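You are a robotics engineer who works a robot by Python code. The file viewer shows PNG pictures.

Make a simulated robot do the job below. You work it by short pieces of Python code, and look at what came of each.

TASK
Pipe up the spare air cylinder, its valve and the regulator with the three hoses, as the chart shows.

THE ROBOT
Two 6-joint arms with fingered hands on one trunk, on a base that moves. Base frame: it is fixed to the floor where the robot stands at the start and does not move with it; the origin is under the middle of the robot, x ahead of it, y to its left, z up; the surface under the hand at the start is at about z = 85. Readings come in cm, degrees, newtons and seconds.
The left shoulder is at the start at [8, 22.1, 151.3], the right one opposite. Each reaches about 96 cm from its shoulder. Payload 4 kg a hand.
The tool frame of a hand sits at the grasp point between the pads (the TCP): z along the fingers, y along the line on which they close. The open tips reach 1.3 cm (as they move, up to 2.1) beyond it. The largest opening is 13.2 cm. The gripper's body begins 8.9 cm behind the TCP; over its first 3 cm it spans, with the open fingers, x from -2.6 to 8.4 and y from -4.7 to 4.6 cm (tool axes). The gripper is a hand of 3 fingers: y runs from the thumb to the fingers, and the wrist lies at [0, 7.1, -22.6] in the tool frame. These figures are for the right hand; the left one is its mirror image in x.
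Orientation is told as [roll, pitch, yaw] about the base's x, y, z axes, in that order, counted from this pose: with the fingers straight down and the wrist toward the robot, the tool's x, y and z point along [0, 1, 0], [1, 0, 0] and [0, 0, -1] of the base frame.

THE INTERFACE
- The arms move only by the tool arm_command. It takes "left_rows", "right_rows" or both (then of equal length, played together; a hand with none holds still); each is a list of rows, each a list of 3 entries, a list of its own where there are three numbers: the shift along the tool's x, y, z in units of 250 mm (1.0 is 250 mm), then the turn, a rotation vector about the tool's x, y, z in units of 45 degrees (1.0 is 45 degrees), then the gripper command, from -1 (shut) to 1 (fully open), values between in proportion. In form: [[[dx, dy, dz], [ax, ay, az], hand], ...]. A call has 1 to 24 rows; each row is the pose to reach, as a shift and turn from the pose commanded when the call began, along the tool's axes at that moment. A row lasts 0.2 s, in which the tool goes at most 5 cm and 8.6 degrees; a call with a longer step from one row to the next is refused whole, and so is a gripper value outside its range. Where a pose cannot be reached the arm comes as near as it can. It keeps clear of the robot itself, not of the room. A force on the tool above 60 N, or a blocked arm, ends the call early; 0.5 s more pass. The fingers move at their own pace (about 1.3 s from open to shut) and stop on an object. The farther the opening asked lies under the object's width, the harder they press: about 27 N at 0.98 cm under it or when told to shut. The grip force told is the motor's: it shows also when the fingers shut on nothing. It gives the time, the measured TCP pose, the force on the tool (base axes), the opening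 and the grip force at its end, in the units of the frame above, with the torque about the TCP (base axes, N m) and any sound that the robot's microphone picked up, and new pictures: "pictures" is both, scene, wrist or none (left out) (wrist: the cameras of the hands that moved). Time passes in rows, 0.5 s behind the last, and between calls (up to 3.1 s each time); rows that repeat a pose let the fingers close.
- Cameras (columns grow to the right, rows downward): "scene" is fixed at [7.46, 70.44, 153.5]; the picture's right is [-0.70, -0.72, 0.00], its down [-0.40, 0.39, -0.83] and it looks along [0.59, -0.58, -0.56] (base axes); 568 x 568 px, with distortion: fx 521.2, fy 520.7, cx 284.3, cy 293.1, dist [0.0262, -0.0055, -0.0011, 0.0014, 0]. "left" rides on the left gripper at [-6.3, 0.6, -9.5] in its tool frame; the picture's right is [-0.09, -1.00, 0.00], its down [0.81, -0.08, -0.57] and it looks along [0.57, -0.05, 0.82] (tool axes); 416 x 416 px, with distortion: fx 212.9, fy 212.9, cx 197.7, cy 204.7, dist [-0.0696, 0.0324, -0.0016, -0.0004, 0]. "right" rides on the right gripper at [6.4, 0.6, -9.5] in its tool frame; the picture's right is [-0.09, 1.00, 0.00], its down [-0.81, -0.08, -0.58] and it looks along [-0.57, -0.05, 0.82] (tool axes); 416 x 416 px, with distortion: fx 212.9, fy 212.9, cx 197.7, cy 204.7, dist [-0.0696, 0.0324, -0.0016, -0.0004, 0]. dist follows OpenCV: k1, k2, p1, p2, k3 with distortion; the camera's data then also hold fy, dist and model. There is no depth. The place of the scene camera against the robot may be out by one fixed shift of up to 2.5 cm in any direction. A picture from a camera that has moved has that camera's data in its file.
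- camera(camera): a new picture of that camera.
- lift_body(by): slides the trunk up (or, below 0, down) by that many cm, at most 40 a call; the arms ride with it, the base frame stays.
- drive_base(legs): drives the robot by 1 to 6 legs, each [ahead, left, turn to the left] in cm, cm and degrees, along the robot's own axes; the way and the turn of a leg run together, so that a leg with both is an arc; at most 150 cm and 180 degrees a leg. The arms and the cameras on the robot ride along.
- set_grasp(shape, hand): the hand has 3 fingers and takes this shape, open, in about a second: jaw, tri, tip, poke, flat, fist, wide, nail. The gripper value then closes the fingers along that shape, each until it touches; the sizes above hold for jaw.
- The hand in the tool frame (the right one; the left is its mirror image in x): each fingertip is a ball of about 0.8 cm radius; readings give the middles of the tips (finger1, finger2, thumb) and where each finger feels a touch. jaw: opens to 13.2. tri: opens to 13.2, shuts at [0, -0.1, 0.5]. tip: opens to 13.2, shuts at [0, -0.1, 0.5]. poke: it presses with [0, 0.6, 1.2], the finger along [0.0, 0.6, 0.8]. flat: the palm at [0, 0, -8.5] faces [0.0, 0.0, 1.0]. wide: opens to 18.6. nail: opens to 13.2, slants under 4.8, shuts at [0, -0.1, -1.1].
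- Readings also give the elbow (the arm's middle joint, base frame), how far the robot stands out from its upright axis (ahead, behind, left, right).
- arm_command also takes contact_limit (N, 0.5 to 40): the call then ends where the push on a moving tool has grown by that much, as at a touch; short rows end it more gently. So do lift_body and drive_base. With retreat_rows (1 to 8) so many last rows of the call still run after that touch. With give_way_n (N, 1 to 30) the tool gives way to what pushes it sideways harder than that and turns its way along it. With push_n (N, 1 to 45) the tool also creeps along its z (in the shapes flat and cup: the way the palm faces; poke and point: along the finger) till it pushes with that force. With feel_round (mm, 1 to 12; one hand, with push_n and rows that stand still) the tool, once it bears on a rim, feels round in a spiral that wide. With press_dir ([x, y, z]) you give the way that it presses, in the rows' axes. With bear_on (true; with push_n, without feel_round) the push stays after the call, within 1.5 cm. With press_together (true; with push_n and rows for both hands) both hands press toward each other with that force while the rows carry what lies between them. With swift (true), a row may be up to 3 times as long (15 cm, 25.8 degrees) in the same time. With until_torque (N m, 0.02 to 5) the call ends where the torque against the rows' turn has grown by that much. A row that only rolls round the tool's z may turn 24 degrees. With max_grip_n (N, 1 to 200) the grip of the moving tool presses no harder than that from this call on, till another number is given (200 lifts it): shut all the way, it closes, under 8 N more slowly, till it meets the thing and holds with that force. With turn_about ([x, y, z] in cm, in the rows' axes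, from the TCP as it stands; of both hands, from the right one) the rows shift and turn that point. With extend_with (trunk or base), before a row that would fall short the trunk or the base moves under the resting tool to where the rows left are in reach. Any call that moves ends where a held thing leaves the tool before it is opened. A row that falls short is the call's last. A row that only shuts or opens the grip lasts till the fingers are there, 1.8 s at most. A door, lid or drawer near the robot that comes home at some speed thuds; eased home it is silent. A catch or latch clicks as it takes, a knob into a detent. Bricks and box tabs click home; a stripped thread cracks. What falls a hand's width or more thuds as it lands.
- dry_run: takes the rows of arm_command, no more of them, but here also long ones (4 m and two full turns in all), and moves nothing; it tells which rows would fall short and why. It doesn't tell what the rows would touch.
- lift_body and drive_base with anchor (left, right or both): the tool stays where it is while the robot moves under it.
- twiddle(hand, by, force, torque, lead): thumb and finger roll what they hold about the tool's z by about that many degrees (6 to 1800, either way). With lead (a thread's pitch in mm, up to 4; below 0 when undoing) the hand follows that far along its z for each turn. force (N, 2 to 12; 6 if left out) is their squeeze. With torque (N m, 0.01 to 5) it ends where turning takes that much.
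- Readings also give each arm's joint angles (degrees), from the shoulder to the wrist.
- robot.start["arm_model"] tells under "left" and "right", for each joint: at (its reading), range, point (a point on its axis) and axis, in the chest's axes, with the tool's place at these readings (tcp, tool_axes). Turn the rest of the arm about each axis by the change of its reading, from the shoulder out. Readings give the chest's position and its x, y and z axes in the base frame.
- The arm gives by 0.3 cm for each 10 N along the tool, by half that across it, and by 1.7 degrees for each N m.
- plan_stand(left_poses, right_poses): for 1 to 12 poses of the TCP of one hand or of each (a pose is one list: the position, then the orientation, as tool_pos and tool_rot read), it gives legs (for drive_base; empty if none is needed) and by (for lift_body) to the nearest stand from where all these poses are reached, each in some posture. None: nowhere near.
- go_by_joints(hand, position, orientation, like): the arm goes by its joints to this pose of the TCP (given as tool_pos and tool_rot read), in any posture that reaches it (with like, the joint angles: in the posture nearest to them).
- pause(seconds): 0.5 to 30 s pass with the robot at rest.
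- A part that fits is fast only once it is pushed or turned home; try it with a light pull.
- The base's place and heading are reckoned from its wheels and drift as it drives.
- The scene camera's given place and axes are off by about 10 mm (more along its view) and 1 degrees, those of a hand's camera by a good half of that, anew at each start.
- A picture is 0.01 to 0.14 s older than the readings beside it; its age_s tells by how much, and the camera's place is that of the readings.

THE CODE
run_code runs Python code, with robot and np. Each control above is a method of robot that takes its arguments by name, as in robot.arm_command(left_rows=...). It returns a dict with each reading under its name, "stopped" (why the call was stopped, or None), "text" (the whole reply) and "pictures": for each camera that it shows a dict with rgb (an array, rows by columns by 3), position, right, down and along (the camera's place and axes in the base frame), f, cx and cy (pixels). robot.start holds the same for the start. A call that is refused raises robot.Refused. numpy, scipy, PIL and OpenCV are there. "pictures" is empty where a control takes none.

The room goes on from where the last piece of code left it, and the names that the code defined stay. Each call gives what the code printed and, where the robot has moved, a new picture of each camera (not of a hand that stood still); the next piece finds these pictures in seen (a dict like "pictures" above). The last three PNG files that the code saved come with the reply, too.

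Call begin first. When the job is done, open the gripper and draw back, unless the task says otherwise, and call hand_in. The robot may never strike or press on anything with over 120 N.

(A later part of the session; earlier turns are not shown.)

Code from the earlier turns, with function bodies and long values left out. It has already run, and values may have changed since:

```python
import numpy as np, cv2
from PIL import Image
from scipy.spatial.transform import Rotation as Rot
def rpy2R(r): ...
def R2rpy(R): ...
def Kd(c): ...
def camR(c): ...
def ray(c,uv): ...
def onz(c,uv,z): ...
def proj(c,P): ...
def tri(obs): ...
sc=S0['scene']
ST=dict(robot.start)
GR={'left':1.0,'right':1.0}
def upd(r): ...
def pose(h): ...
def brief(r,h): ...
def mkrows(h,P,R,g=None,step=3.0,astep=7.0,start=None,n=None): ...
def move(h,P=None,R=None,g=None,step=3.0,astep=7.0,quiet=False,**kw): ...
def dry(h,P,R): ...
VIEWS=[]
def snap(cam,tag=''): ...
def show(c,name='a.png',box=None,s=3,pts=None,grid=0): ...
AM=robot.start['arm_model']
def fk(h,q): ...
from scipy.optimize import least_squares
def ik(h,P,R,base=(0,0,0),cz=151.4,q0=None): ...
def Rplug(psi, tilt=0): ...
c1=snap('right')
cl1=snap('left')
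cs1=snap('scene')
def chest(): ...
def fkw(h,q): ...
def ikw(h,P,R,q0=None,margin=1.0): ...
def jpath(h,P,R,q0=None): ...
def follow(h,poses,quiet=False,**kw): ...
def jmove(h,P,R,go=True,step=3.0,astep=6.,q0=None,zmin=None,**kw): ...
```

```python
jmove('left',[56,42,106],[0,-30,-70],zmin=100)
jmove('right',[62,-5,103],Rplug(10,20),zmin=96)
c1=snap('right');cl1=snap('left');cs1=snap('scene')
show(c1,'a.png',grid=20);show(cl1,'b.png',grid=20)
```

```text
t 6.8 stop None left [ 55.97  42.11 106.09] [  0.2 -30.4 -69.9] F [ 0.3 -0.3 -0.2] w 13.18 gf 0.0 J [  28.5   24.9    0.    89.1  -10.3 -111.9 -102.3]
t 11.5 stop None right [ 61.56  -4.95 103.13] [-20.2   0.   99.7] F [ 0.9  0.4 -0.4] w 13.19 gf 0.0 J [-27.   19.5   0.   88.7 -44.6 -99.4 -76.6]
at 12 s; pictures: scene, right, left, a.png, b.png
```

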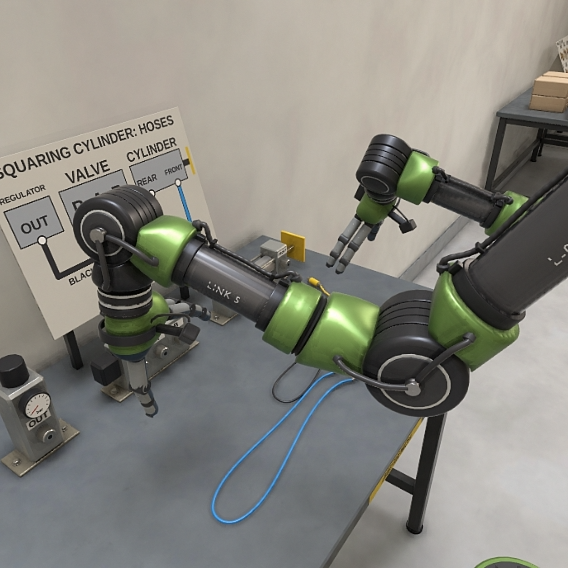

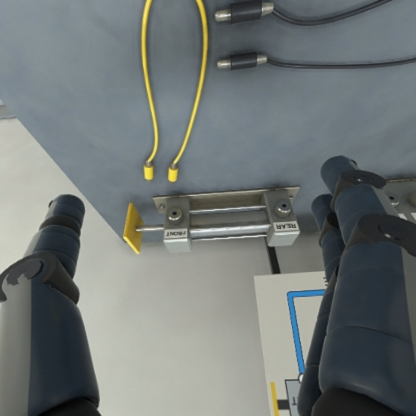

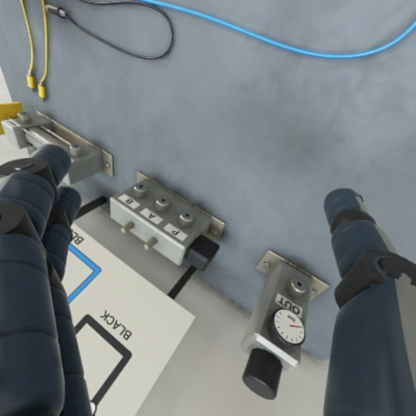

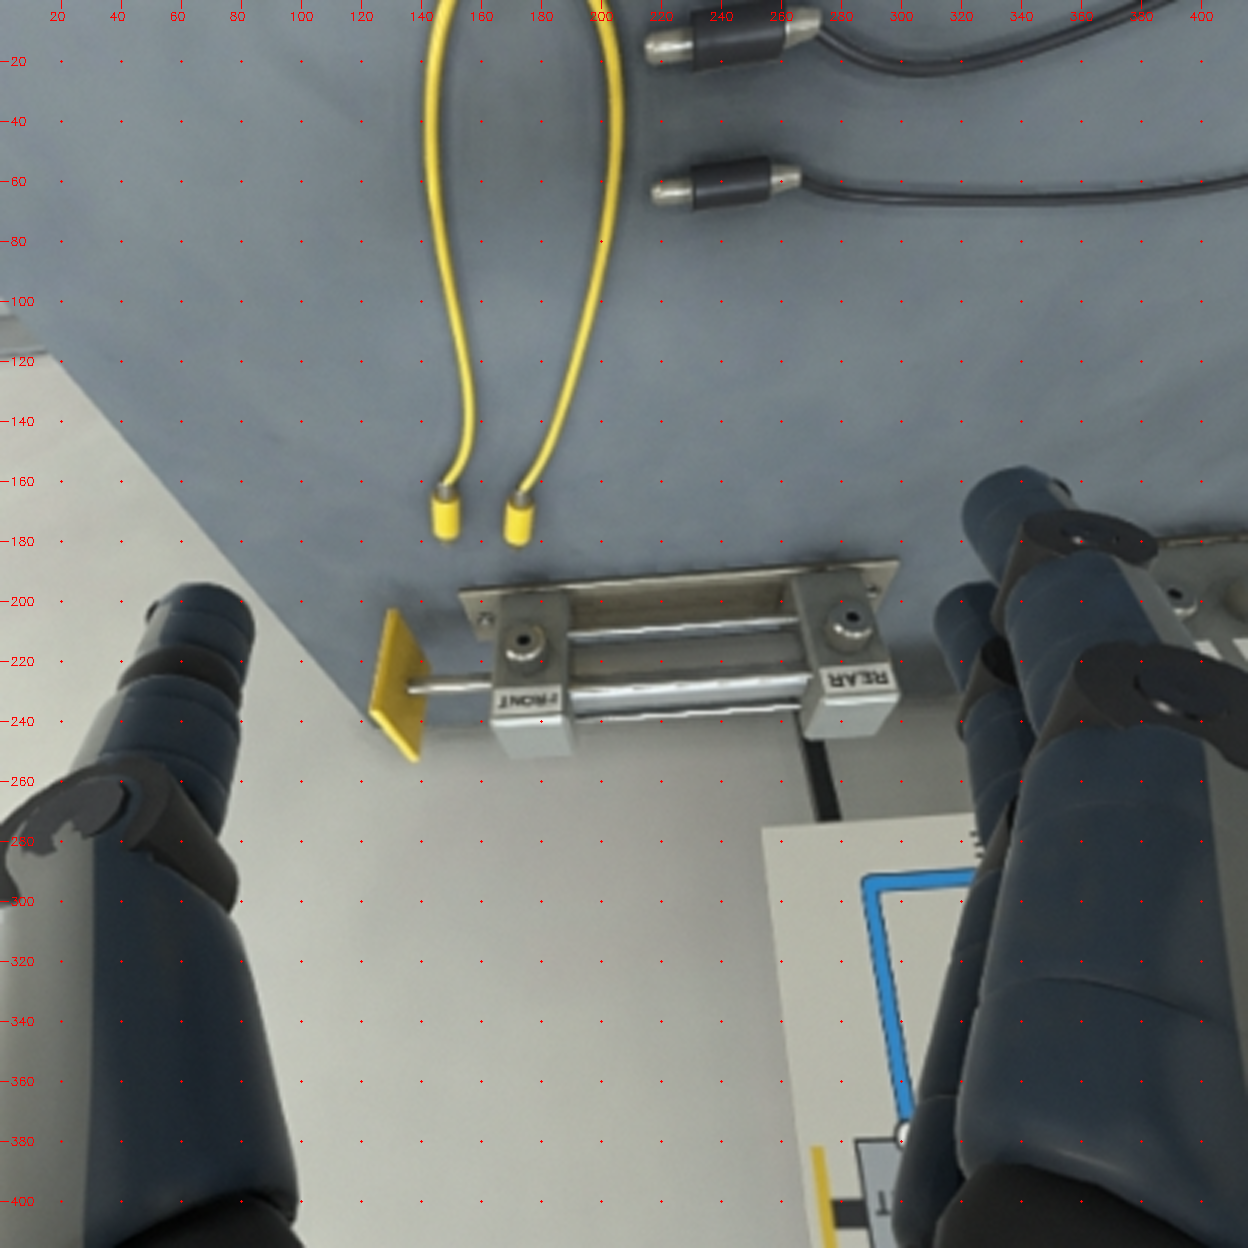

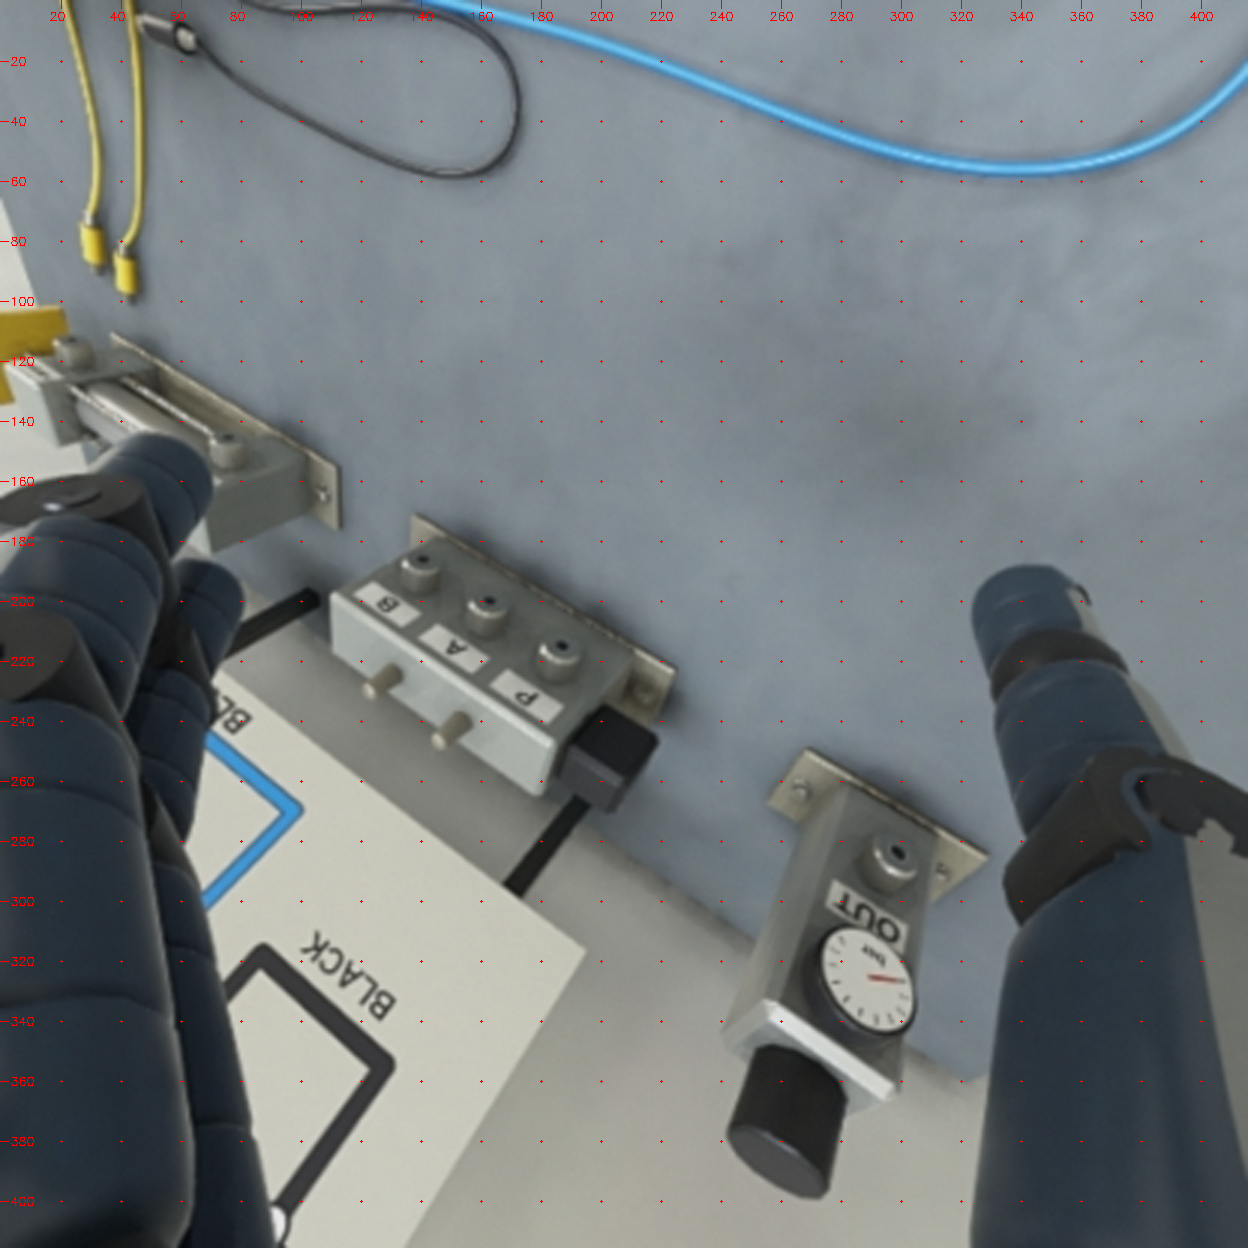

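```python
def Lplug(psi,tilt=0,roll=0):
    return Rot.from_euler('z',psi,degrees=True).as_matrix()@Rot.from_euler('x',roll,degrees=True).as_matrix()@Rot.from_euler('y',-tilt,degrees=True).as_matrix()@rpy2R([0,0,-90])
def Rplug(psi,tilt=0,roll=0):
    return Rot.from_euler('z',psi,degrees=True).as_matrix()@Rot.from_euler('x',roll,degrees=True).as_matrix()@Rot.from_euler('y',-tilt,degrees=True).as_matrix()@rpy2R([0,0,90])
ids=[]
for P,R in [([72,-6,95],Rplug(10,25)),([70,8,96],Rplug(10,30)),([62,8,96],Rplug(35,25)),([68,4,98],Rplug(-20,15))]:
    if jmove('right',P,R,zmin=92) is not None:
        robot.pause(seconds=.5);ids.append(snap('right')['id'])
for P,R in [([66,34,96],Lplug(10,20)),([60,50,97],Lplug(15,20)),([62,44,97],Lplug(-20,15))]:
    if jmove('left',P,R,zmin=92) is not None:
        robot.pause(seconds=.5);ids.append(snap('left')['id'])
print(ids)
ims=[show(VIEWS[i],None,s=2,grid=40) for i in ids]
while len(ims)<8: ims.append(np.zeros_like(ims[0]))
Image.fromarray(np.vstack([np.hstack(ims[:2]),np.hstack(ims[2:4])])).save('a.png')
Image.fromarray(np.vstack([np.hstack(ims[4:6]),np.hstack(ims[6:8])])).save('b.png')
```

```text
t 13.3 stop None right [72.07 -5.92 94.97] [-25.   -0.1 100. ] F [0.6 0.  0.4] w 13.19 gf 0.0 J [-21.8  32.4   0.   53.9 -45.5 -76.5 -61.8]
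t 15.6 stop None right [69.99  7.89 96.05] [-29.8  -0.2 100. ] F [-0.3  0.1 -0.3] w 13.19 gf 0.1 J [-35.2  40.8   0.   39.2 -49.1 -79.2 -44.1]
t 17.6 stop None right [61.92  8.01 95.97] [-25.2   0.4 125.2] F [-0.2 -0.5  0.3] w 13.19 gf 0.1 J [-35.9  21.1   0.   73.2 -42.5 -74.5 -75.7]
q [-31.04  58.23   0.    13.   -33.97 -94.32 -29.28] err 1.16 n 10 min [61.92  3.64 94.7 ] max [67.64  8.47 98.34]
t 20.1 stop None left [65.89 33.9  95.98] [ 20.1   0.4 -80.5] F [ 0.   0.3 -0.5] w 13.18 gf 0.1 J [  3.8  20.8   0.   75.  -42.6 -82.8 -76.3]
t 22.3 stop None left [59.93 50.09 96.9 ] [ 19.8  -0.3 -74.7] F [-0.4 -0.2  0.2] w 13.18 gf 0.0 J [ 22.6  18.6   0.   80.1 -38.1 -76.8 -88.4]
t 25.0 stop None left [61.99 44.05 97.1 ] [  14.9    0.4 -109.8] F [-0.9  0.1  0.4] w 13.18 gf 0.0 J [  20.4   16.9    0.    83.4  -24.1  -64.5 -121.3]
[9, 10, 11, 12, 13, 14]
at 25 s; pictures: scene, right, left, a.png, b.png
```

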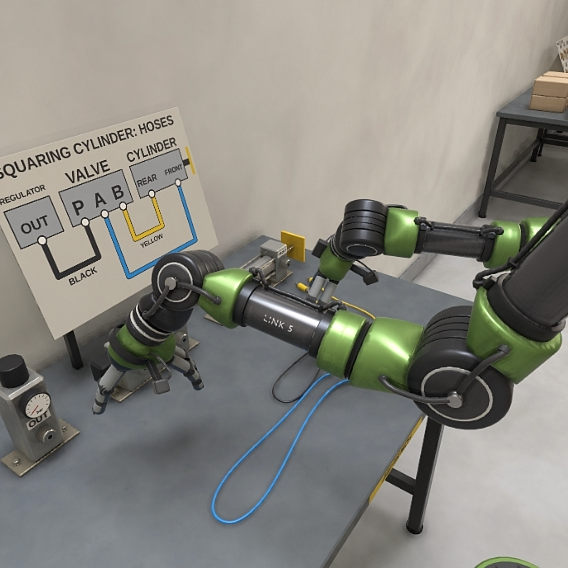

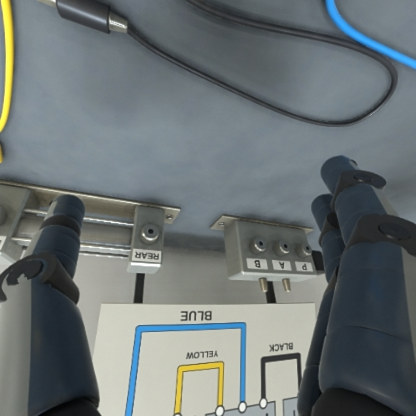

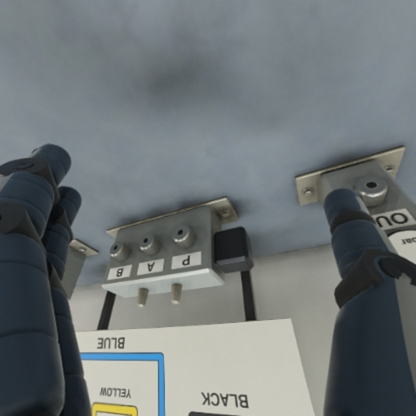

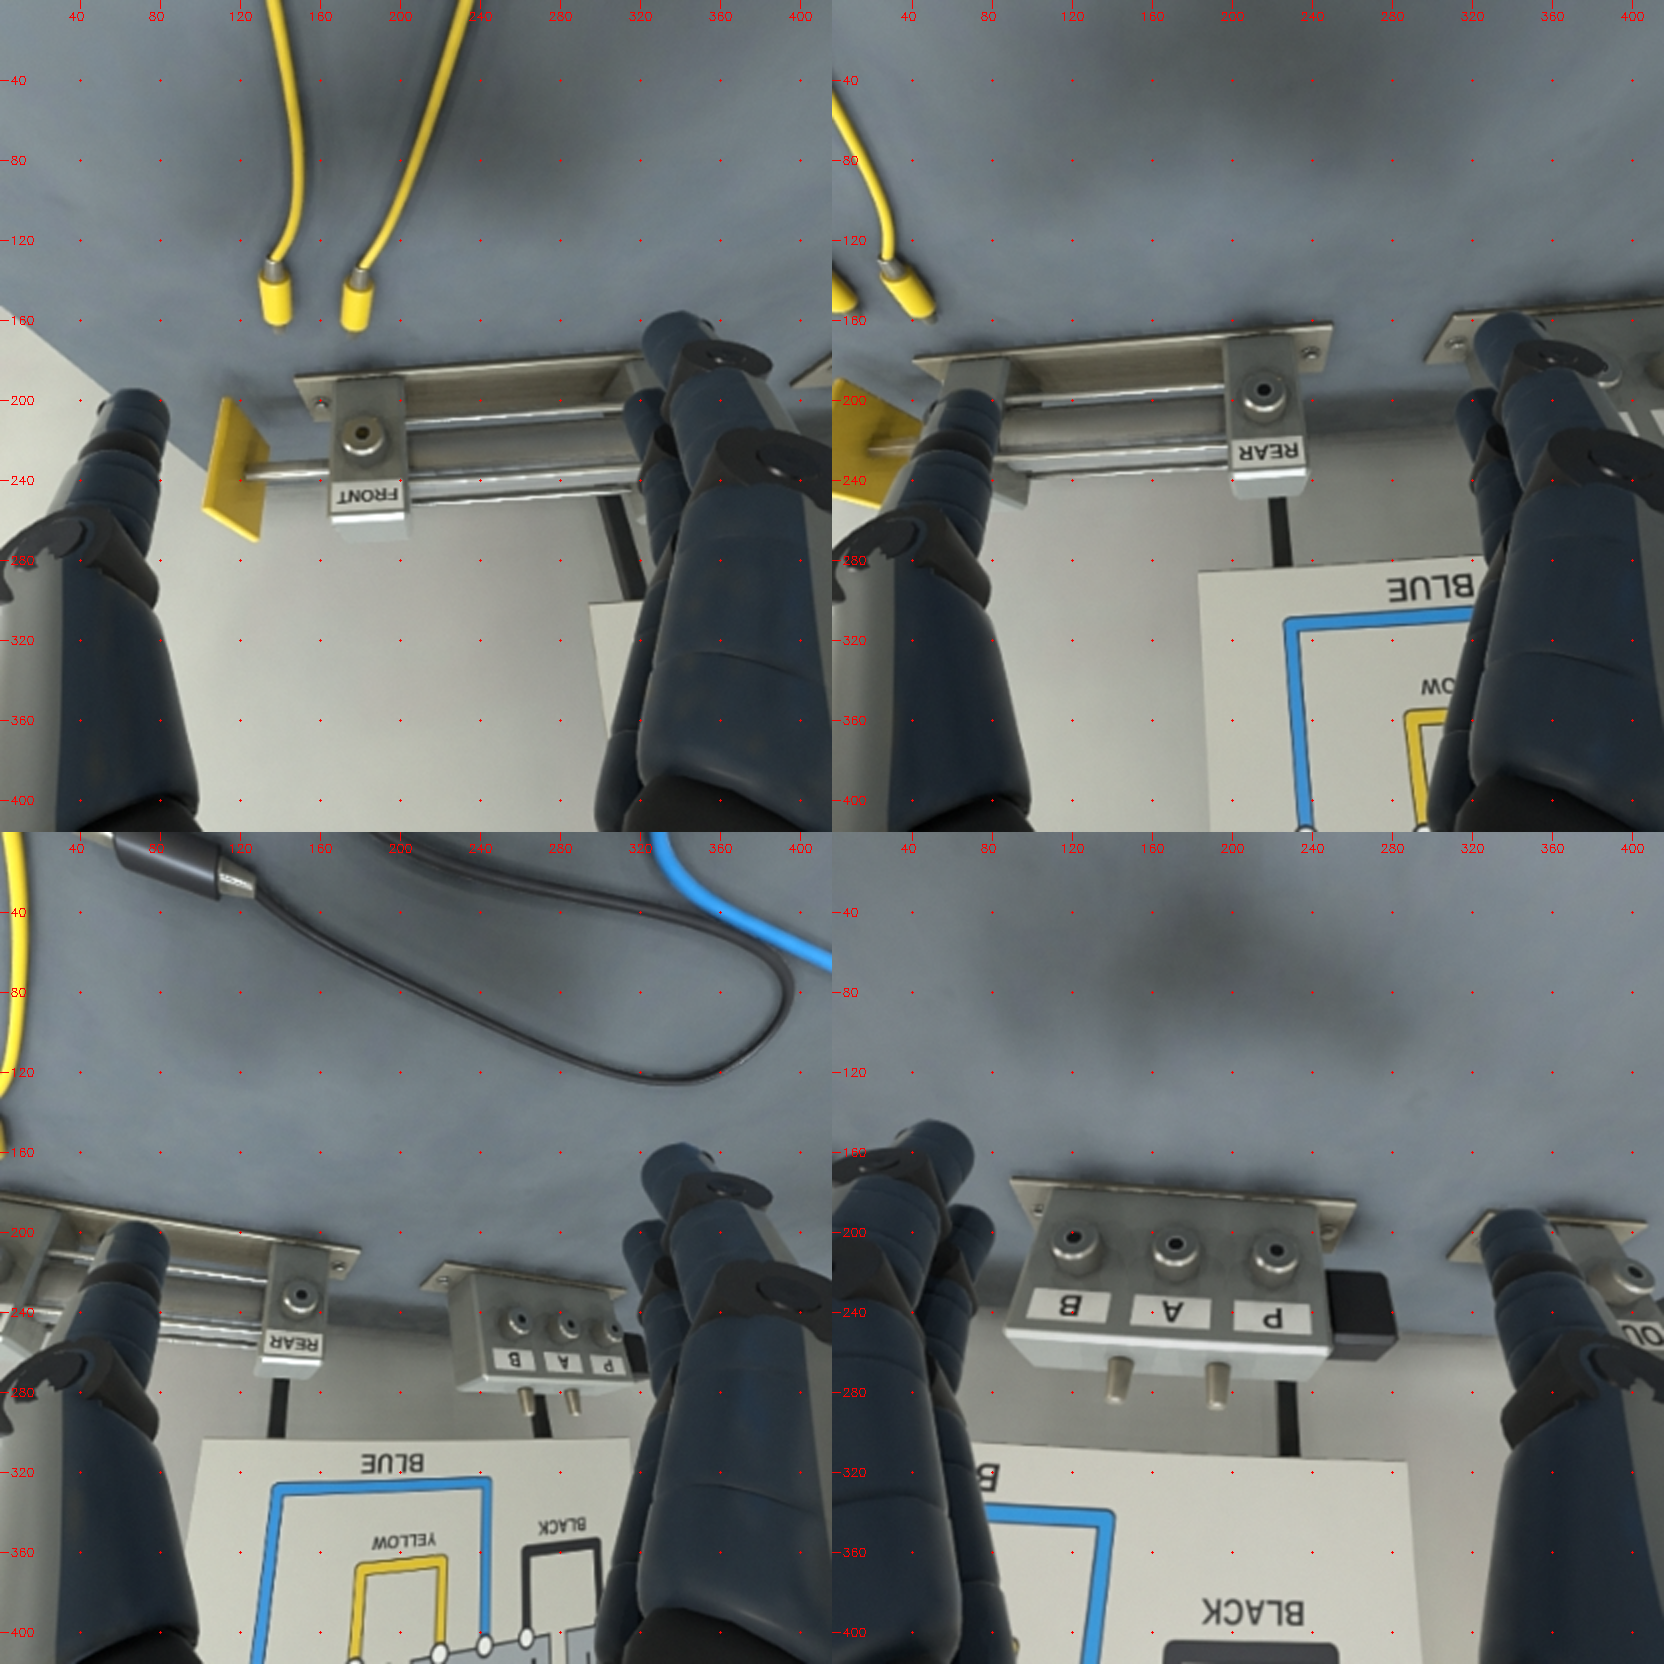

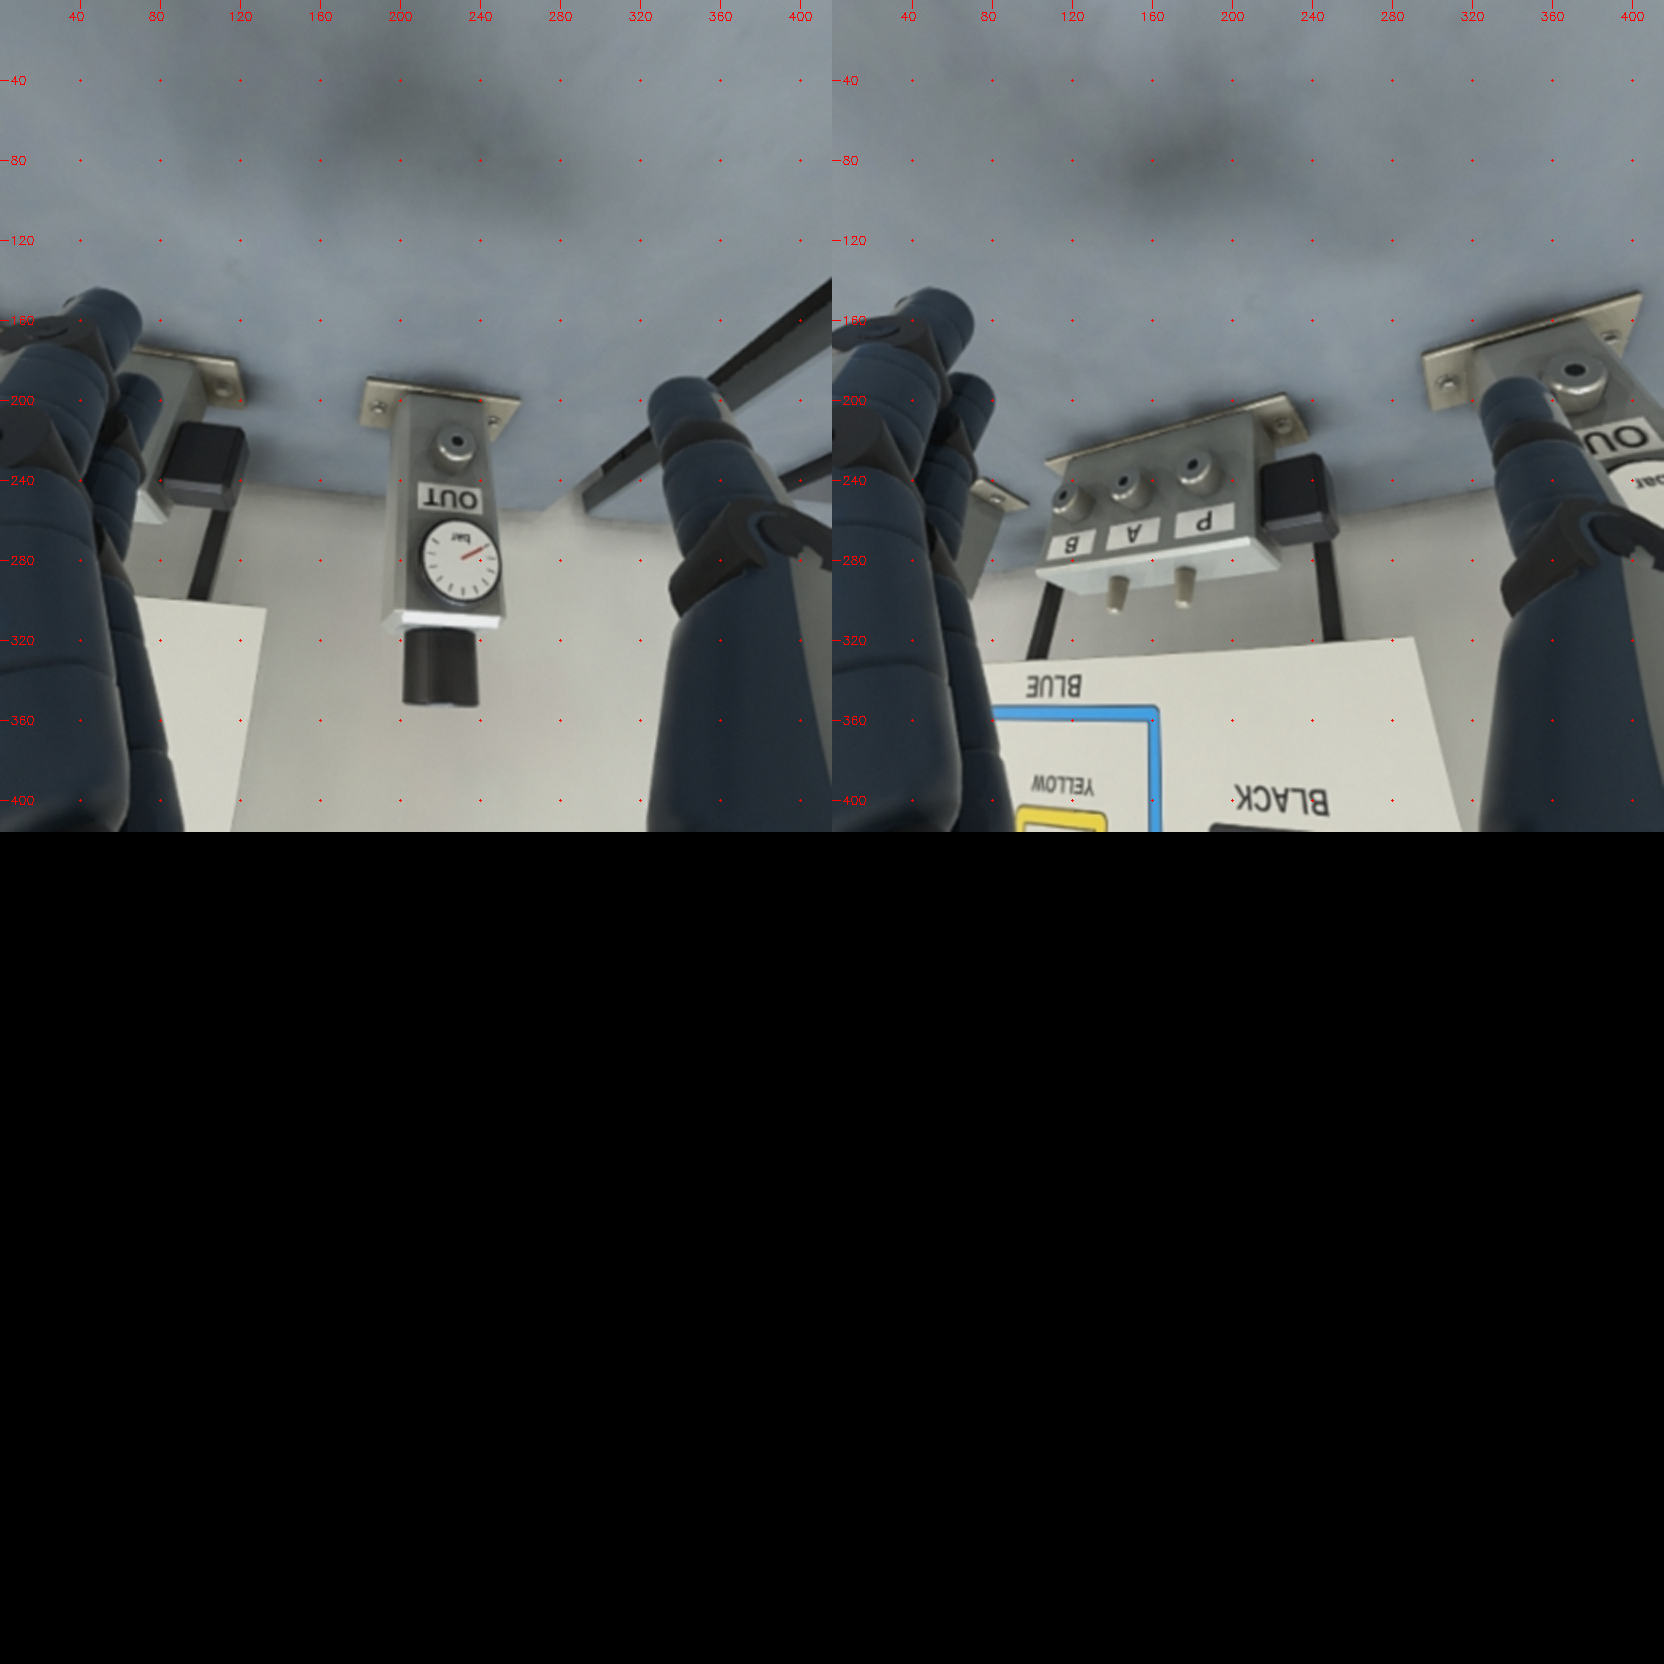

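```python
def blob(c,uv,r=3.5):
    g=c['rgb'].astype(float).mean(2);u,v=uv
    for _ in range(4):
        R=int(r+3);x0,y0=int(round(u))-R,int(round(v))-R
        if x0<0 or y0<0 or x0+2*R+1>g.shape[1] or y0+2*R+1>g.shape[0]: return np.array(uv)
        p=g[y0:y0+2*R+1,x0:x0+2*R+1];X,Y=np.meshgrid(np.arange(x0,x0+2*R+1),np.arange(y0,y0+2*R+1))
        m=np.hypot(X-u,Y-v)<=r
        lo=p[m].min();hi=np.percentile(p[m],80);w=np.clip((lo+hi)/2+.15*(hi-lo)-p,0,None)*m
        u,v=(w*X).sum()/w.sum(),(w*Y).sum()/w.sum()
    return np.array([u,v])
raw={6:(3,0,0,dict(FRONT=(523,640),REAR=(853,617),B=(1175,594),cR=(459,591),cL=(899,561),chR=(762,828))),
7:(3,0,0,dict(B=(422,560),A=(490,601),P=(562,646),OUT=(898,852),REAR=(227,440),vR=(414,515),vL=(677,668),rR=(808,749),rL=(988,857),cL=(339,466),cR=(112,333),chL=(586,950))),
9:(2,0,0,dict(FRONT=(362,432),cR=(295,375),chR=(589,603))),
10:(2,832,0,dict(REAR=(1264,389),cR=(914,357),cL=(1333,326),vR=(1454,313),chR=(1198,572))),
11:(2,0,832,dict(REAR=(301,1295),B=(522,1321),A=(572,1325),P=(617,1329),cL=(361,1249),vR=(445,1264),vL=(627,1288),chR=(203,1439),chL=(629,1438))),
12:(2,832,832,dict(B=(1073,1238),A=(1175,1244),P=(1277,1250),OUT=(1635,1272),vR=(1010,1178),vL=(1357,1201),rR=(1488,1211),rL=(1647,1224),chL=(1406,1462))),
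13:(2,0,0,dict(OUT=(457,441),rR=(368,378),rL=(521,398),vL=(237,359),chL=(266,608))),
14:(2,832,0,dict(B=(1063,496),A=(1123,481),P=(1193,464),OUT=(1575,370),vR=(1045,461),vL=(1285,395),rR=(1423,355),rL=(1641,292),chL=(1413,637))),
4:(3,0,0,dict(B=(614,497),A=(620,610),P=(625,705),vR=(625,328),vL=(639,717),cL=(617,114),chL=(390,884))),
5:(2.5,0,0,dict(B=(462,848),A=(413,882),P=(364,918),OUT=(125,1092),FRONT=(722,657),rL=(52,1188),rR=(200,1078),vL=(300,1003),vR=(497,855),cL=(556,810),cR=(732,678),chL=(135,850)))}
PORTS=['OUT','P','A','B','REAR','FRONT']
OBS=[]
for i,(s,ox,oy,d) in raw.items():
    for n,(u,v) in d.items():
        uv=np.array([(u-ox+.5)/s-.5,(v-oy+.5)/s-.5]);w=.5
        if n in PORTS:
            uv2=blob(VIEWS[i],uv,2.5 if i in(4,5) else 4)
            if np.linalg.norm(uv2-uv)<1.2: uv=uv2;w=1.5
        if n.startswith('ch'): w=1
        OBS.append((i,n,uv,w))
CAL={k:np.zeros(6) for k in('left','right','scene')}
def corr(c,x=None):
    x=CAL[c['cam']] if x is None else x
    R=camR(c);R2=R@Rot.from_rotvec(np.radians(x[3:])).as_matrix()
    d=dict(c);d['position']=np.array(c['position'])+R@x[:3];d['right'],d['down'],d['along']=R2.T;return d
def BA(OBS,extra=None):
    names=sorted({o[1] for o in OBS});P0=[tri([(corr(VIEWS[i]),uv) for i,n,uv,w in OBS if n==m])[0] for m in names]
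    cams=['left','right','scene']
    def res(x):
        C={k:x[6*j:6*j+6] for j,k in enumerate(cams)};P=dict(zip(names,x[18:].reshape(-1,3)));r=[]
        cc={i:corr(VIEWS[i],C[VIEWS[i]['cam']]) for i in {o[0] for o in OBS}}
        for i,n,uv,w in OBS: r+=list((proj(cc[i],P[n])[0]-uv)*w)
        for k in cams: r+=list(C[k]/(np.array([.5]*3+[.6]*3) if k!='scene' else np.array([2]*3+[1]*3)))
        if extra: r+=list(extra(C,P))
        return np.array(r)
    s=least_squares(res,np.r_[np.concatenate([CAL[k] for k in cams]),np.ravel(P0)],loss='soft_l1')
    return {k:s.x[6*j:6*j+6] for j,k in enumerate(cams)},dict(zip(names,s.x[18:].reshape(-1,3))),s
C,PT,s=BA(OBS);print(C);CAL.update(C)
for n,p in PT.items():print(n,p)
r=s.fun[:2*len(OBS)].reshape(-1,2);print('rms',np.sqrt((r**2).mean()))
for o,e in zip(OBS,r):
    if np.linalg.norm(e)>1.2: print(o[0],o[1],e/o[3])
for a,b in[('B','P'),('FRONT','REAR'),('vR','vL'),('cR','cL'),('rR','rL'),('FRONT','OUT')]:
    d=PT[b]-PT[a];print(a,b,np.linalg.norm(d).round(2),(np.degrees(np.arctan2(d[1],d[0]))-90).round(1))
```

```text
{'left': array([-0.08,  0.12,  0.84, -0.2 , -0.47, -0.14]), 'right': array([-0.13,  0.03,  0.01,  0.28,  0.28, -0.42]), 'scene': array([ 1.64, -0.69, -1.93,  0.01,  0.19,  0.06])}
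A [75.27 33.3  90.55]
B [76.16 28.36 90.59]
FRONT [82.06 -6.6  90.74]
OUT [70.9  57.49 90.46]
P [74.36 38.25 90.56]
REAR [79.33 10.99 90.54]
cL [80.32 15.96 85.4 ]
cR [ 84.84 -10.8   85.43]
chL [82.67 49.43 98.68]
chR [89.68  7.8  98.72]
rL [71.72 63.09 85.34]
rR [73.72 52.45 85.28]
vL [75.23 43.94 85.28]
vR [79.01 23.28 85.37]
rms 0.33689076278130325
6 FRONT [ 1.13 -0.  ]
B P 10.05 10.3
FRONT REAR 17.8 8.8
vR vL 21.0 10.4
cR cL 27.14 9.6
rR rL 10.83 10.7
FRONT OUT 65.06 9.9
at 25 s; pictures: none, as the robot has not moved
```

```python
def px(uv,s,ox=0,oy=0): return np.array([(uv[0]-ox+.5)/s-.5,(uv[1]-oy+.5)/s-.5])
c=corr(VIEWS[6])
for n,uv in dict(tip=(651,193),sf=(692,187),sr=(770,179),end=(801,177),top=(730,160),bot=(732,207),tip2=(644,49),sf2=(692,41),sr2=(783,28),end2=(822,23)).items(): print(n,onz(c,px(uv,3),85.75))
c=corr(VIEWS[3])
for n,uv in dict(tip=(1037,238),sf=(1001,238),sr=(908,237),end=(877,235),top=(955,210),bot=(955,264),tip2=(1103,72),sf2=(1062,72),sr2=(952,72),end2=(915,72)).items(): print(n,onz(c,px(uv,3),85.75))
# gauge centre
print(tri([(corr(VIEWS[7]),px((868,978),3)),(corr(VIEWS[13]),px((462,558),2)),(corr(VIEWS[5]),px((94,1015),2.5)),(corr(VIEWS[4]),px((582,1042),3))]))
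# knob top, valve top front corner
print(tri([(corr(VIEWS[7]),px((778,1160),3)),(corr(VIEWS[5]),px((25,910),2.5)),(corr(VIEWS[4]),px((450,1108),3))]))
print(tri([(corr(VIEWS[7]),px((333,600),3)),(corr(VIEWS[12]),px((1006,1331),2,832,832)),(corr(VIEWS[4]),px((497,453),3))]))
show(VIEWS[6],'a.png',(205,0,285,80),s=10,grid=10)
show(VIEWS[12],'b.png',(90,170,260,270),s=7,grid=10)
show(VIEWS[3],'c.png',(280,0,380,100),s=10,grid=10)
```

```text
tip [61.42 -2.67 85.75]
sf [61.11 -1.3  85.75]
sr [60.62  1.3  85.75]
end [60.46  2.35 85.75]
top [60.19 -0.21 85.75]
bot [61.61  0.24 85.75]
tip2 [57.6  -3.51 85.75]
sf2 [57.3  -2.13 85.75]
sr2 [56.78  0.46 85.75]
end2 [56.58  1.56 85.75]
tip [ 80.43 -11.09  85.75]
sf [ 79.31 -11.05  85.75]
sr [ 76.39 -10.93  85.75]
end [ 75.42 -10.85  85.75]
top [ 77.67 -10.26  85.75]
bot [ 78.06 -11.72  85.75]
tip2 [80.77 -7.27 85.75]
sf2 [79.67 -7.2  85.75]
sr2 [76.68 -7.03 85.75]
end2 [75.67 -6.99 85.75]
(array([71.15, 57.59, 97.14]), [array([-0.1 , -0.17]), array([-0.19,  0.45]), array([0.06, 0.48]), array([-0.18,  0.08])])
(array([ 75.49,  58.35, 103.23]), [array([-1.26, -0.7 ]), array([-0.7 ,  0.42]), array([0.33, 0.42])])
(array([78.83, 26.07, 94.81]), [array([-0.02, -1.06]), array([ 0.85, -0.  ]), array([-1.45,  0.41])])
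at 25 s; pictures: a.png, b.png, c.png
```

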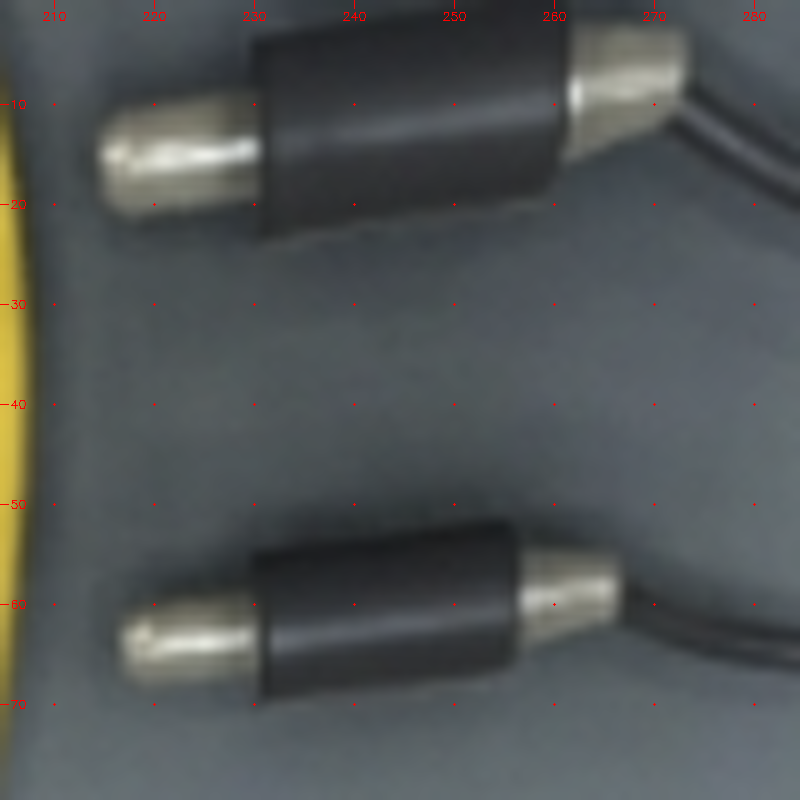

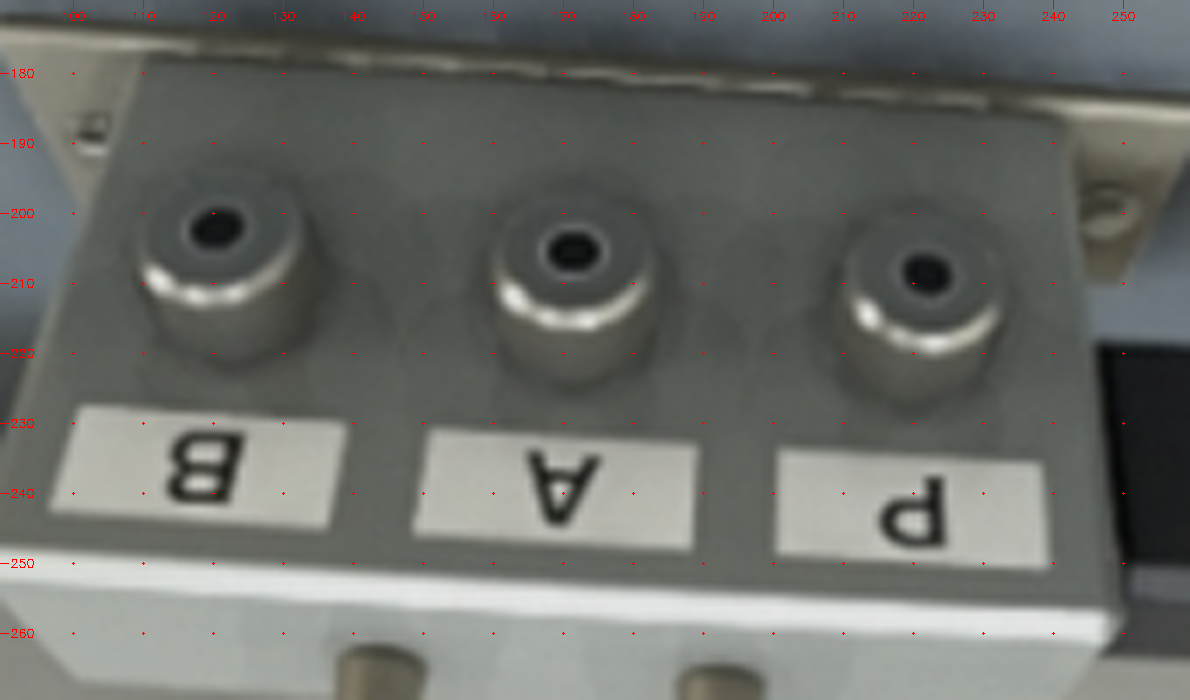

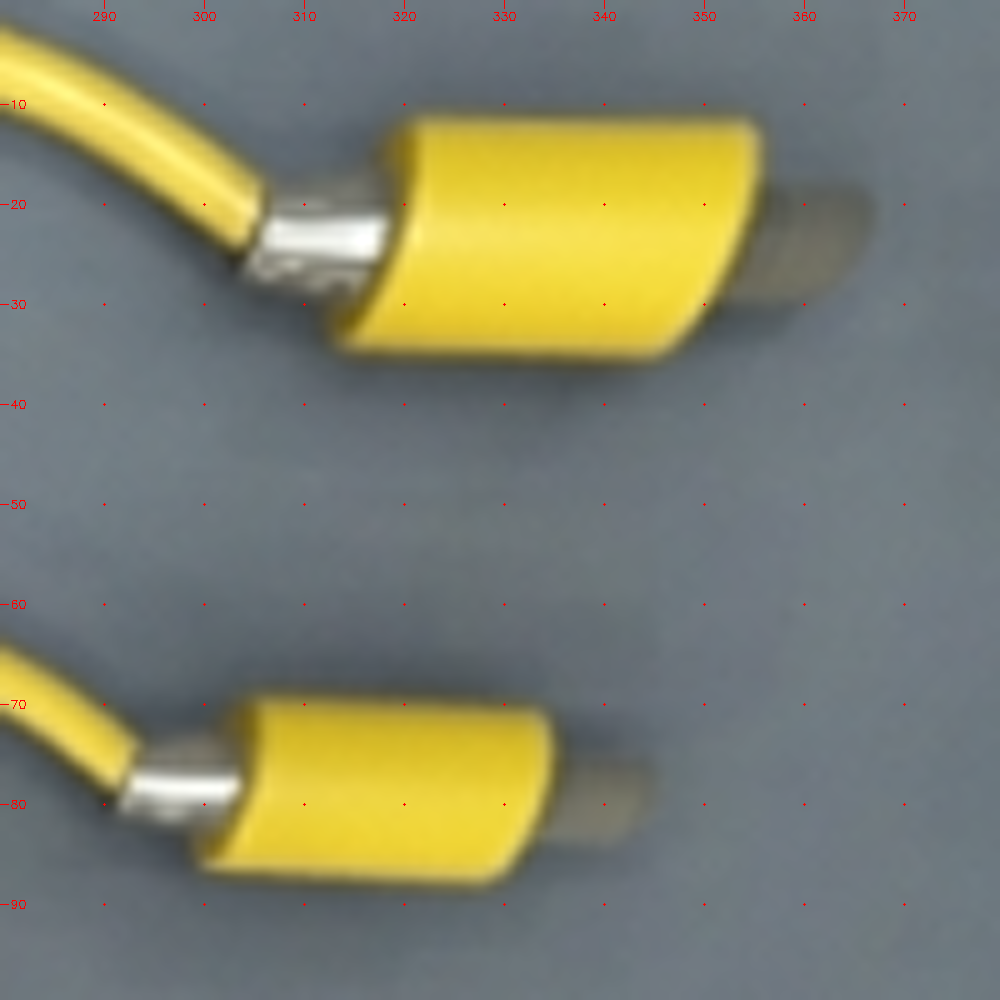

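```python
def grip(h,g,n=1,**kw):
    GR[h]=g
    r=upd(robot.arm_command(**{h+'_rows':[[[0,0,0],[0,0,0],float(g)]]*n},**kw));return r
def gw(w): return w/13.2*2-1
ims=[]
for sh in['tip','tri','jaw']:
    r=upd(robot.set_grasp(shape=sh,hand='right'))
    for w in(3.0,1.4):
        r=grip('right',gw(w));print(sh,w,r['right_gripper_width'],r['right_fingertips'])
    ims.append(show(snap('right'),None,(100,100,320,416),s=2.5,grid=20))
Image.fromarray(np.hstack(ims)).save('a.png')
print(r['text'])
```

```text
tip 3.0 2.9 [[1.26, 2.24, 0.5], [-1.16, 2.34, 0.46], [0.02, -2.36, 0.42]]
tip 1.4 1.25 [[1.21, 1.56, 0.66], [-1.16, 1.54, 0.53], [-0.02, -1.59, 0.44]]
tri 3.0 3.05 [[1.21, 2.3, 0.48], [-1.22, 2.27, 0.49], [0.0, -2.43, 0.46]]
tri 1.4 1.32 [[1.22, 1.39, 0.51], [-1.21, 1.42, 0.48], [0.04, -1.56, 0.37]]
jaw 3.0 2.98 [[1.27, 2.21, 0.49], [-1.21, 2.22, 0.45], [0.06, -2.06, 0.28]]
jaw 1.4 1.45 [[1.17, 1.52, 0.51], [-1.22, 1.58, 0.52], [0.06, -1.61, 0.4]]
time: 39.2
left_tool_pos: [61.98, 44.05, 97.1]
left_tool_rot: [14.9, 0.4, -109.7]
left_ft_force: [-0.1, -0.6, 0.4]
left_mean force: [0.15, -0.1, 0.14]
left_ft_torque: [0.02, -0.03, 0.0]
left_gripper_width: 13.18
left_grip_force: 0.2
left_shape: jaw
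left_fingertips: [[-1.22, 7.49, 0.51], [1.19, 7.38, 0.57], [0.09, -7.46, 0.38]]
left_joint angles: [20.4, 16.9, 0.0, 83.4, -24.1, -64.5, -121.3]
left_elbow: [21.44, 26.88, 116.62]
right_tool_pos: [61.93, 7.99, 95.97]
right_tool_rot: [-25.3, 0.4, 125.2]
right_ft_force: [0.1, -0.6, 0.0]
right_mean force: [-0.08, -0.09, 0.07]
right_ft_torque: [-0.02, -0.01, -0.01]
right_gripper_width: 1.45
right_grip_force: 0.1
right_shape: jaw
right_fingertips: [[1.17, 1.52, 0.51], [-1.22, 1.58, 0.52], [0.06, -1.61, 0.4]]
right_joint angles: [-35.9, 21.1, 0.0, 73.2, -42.5, -74.5, -75.7]
right_elbow: [21.84, -11.97, 117.59]
right joints allow a turn about the tool's z of: [270.0, -80.0]
trunk travel left (down, up): [-76.6, 7.4]
robot x, y, heading: [-0.09, -0.14, -0.1]
stands out: [66.0, 29.0, 52.5, 31.9]
chest position: [0.34, 0.16, 151.41]
chest axes: [[1.0, 0.0, -0.0026], [0.0, 1.0, -0.0012], [0.0026, 0.0012, 1.0]]
at 39 s; pictures: scene, right, a.png
```

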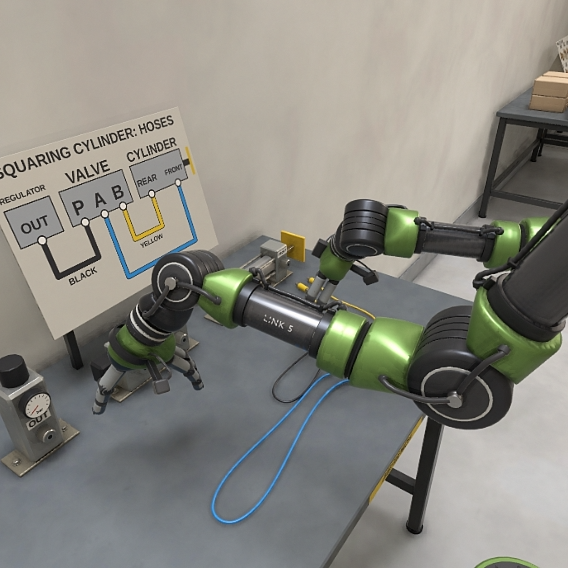

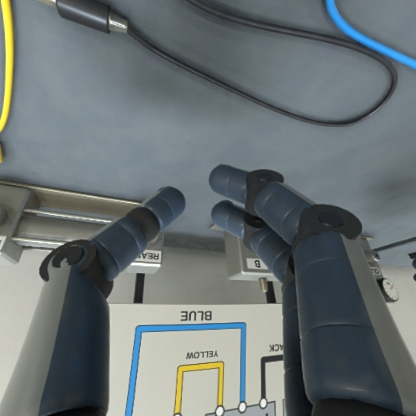

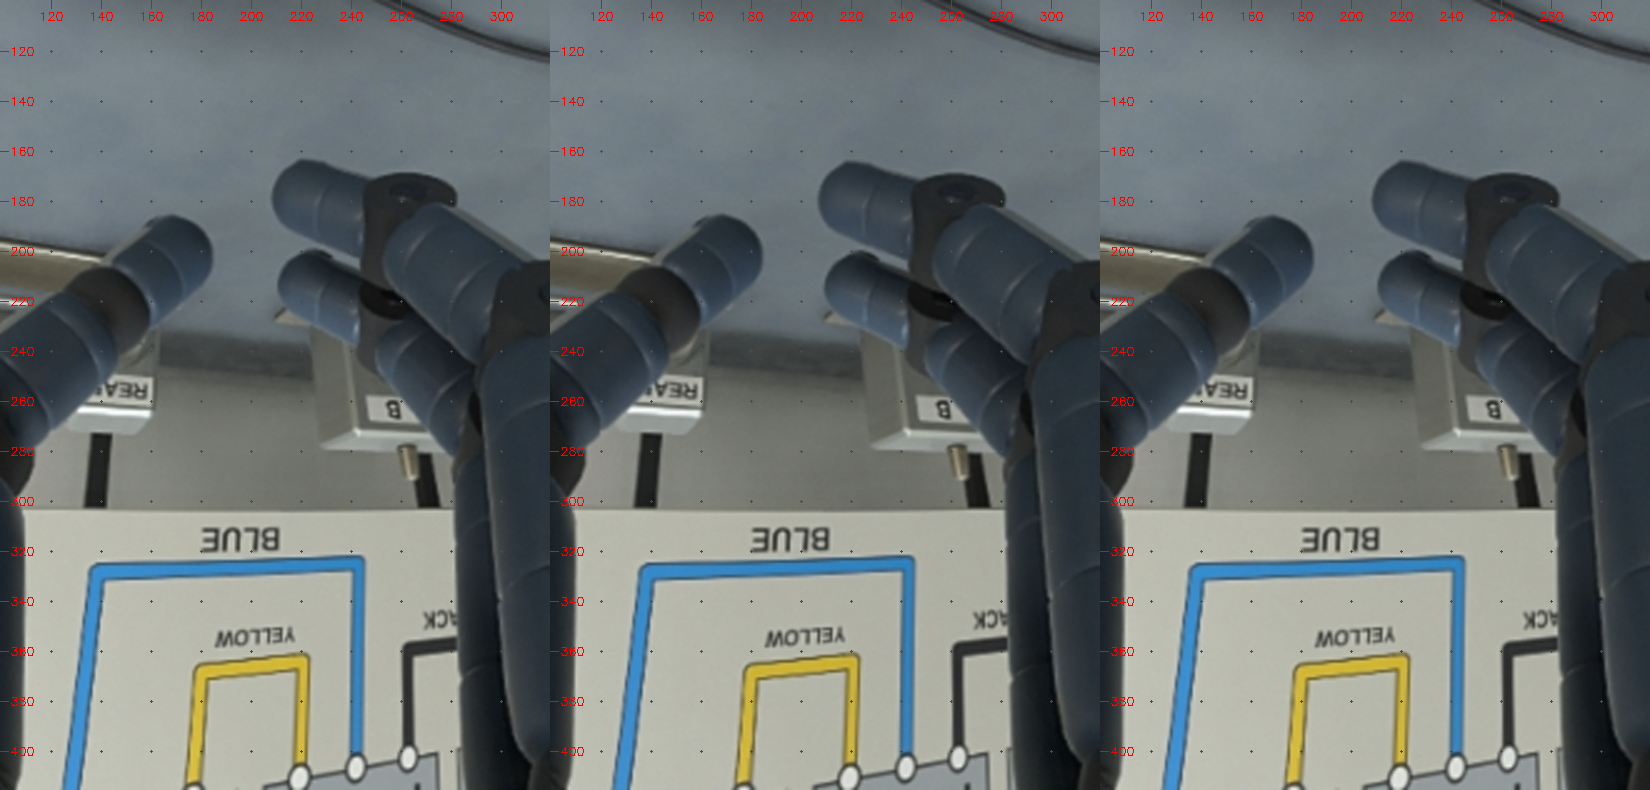

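```python
print([onz(corr(VIEWS[5]),px(uv,2.5),85) for uv in[(1228,768),(805,1419),(1085,722)]],onz(corr(VIEWS[5]),px((1040,1330),2.5),0))
PSI=10.3
U=np.array([np.cos(np.radians(PSI)),np.sin(np.radians(PSI)),0]);V=np.array([-U[1],U[0],0]);Z=np.array([0,0,1.])
T={n:(PT[n]-1.8*U+[0,0,.5],PSI) for n in PORTS}
T.update(k1=((60.8,.6,86.3),-79),b1=((53,8,86.3),-79),b2=((49,7,86.3),-79),y1=((77.6,-7,86.3),-3),y2=((77.3,-11,86.3),-2))
def HP(h,psi,tilt=0,roll=0): return (Rplug if h=='right' else Lplug)(psi,tilt,roll)
for base in [(4.5,10,10),(3.5,16,10),(2.5,22,10),(3.5,16,0)]:
    print(base)
    for h in('left','right'):
        out=[]
        for n,(P,psi) in T.items():
            ok=[]
            for cz in(125,133,141,150):
                q,e=ik(h,P,HP(h,psi),base,cz,q0=[0,40,0,60,-30,-80,-100 if(h=='left') else -60])
                if e<.05 and q[3]>25 and q[5]>-112 and abs(q[6])<168: ok.append(cz)
            out.append(f'{n}:{ok}')
        print('  ',h,' '.join(out))
```

```text
[array([ 42.47, -33.  ,  85.  ]), array([29.02, 39.92, 85.  ]), array([ 55.9 , -30.33,  85.  ])] [ 44.48 -26.36   0.  ]
(4.5, 10, 10)
   left OUT:[125, 133, 141] P:[133, 141] A:[133] B:[133] REAR:[] FRONT:[] k1:[125, 133, 141, 150] b1:[125, 133, 141, 150] b2:[125, 133, 141, 150] y1:[] y2:[]
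   right OUT:[] P:[] A:[] B:[] REAR:[133] FRONT:[125, 133, 141] k1:[] b1:[] b2:[] y1:[133, 141] y2:[125, 133, 141]
(3.5, 16, 10)
   left OUT:[125, 133, 141] P:[133] A:[133] B:[125] REAR:[] FRONT:[] k1:[125, 133, 141] b1:[125, 133, 141, 150] b2:[125, 133, 141, 150] y1:[] y2:[]
   right OUT:[] P:[] A:[] B:[125] REAR:[133, 141] FRONT:[125, 133, 141] k1:[] b1:[] b2:[] y1:[125, 133, 141] y2:[125, 133, 141]
(2.5, 22, 10)
   left OUT:[125, 133, 141] P:[133] A:[] B:[] REAR:[] FRONT:[] k1:[125, 133] b1:[125, 133, 141, 150] b2:[125, 133, 141, 150] y1:[] y2:[]
   right OUT:[] P:[] A:[] B:[133] REAR:[125, 133, 141] FRONT:[125, 133, 141] k1:[] b1:[] b2:[] y1:[125, 133, 141] y2:[125, 133, 141]
(3.5, 16, 0)
   left OUT:[125, 133, 141, 150] P:[133, 141] A:[141] B:[133] REAR:[] FRONT:[] k1:[125, 133, 141, 150] b1:[125, 133, 141, 150] b2:[125, 133, 141, 150] y1:[] y2:[]
   right OUT:[] P:[] A:[] B:[] REAR:[125] FRONT:[125, 133] k1:[] b1:[] b2:[] y1:[125, 133] y2:[125, 133]
at 39 s; pictures: none, as the robot has not moved
```

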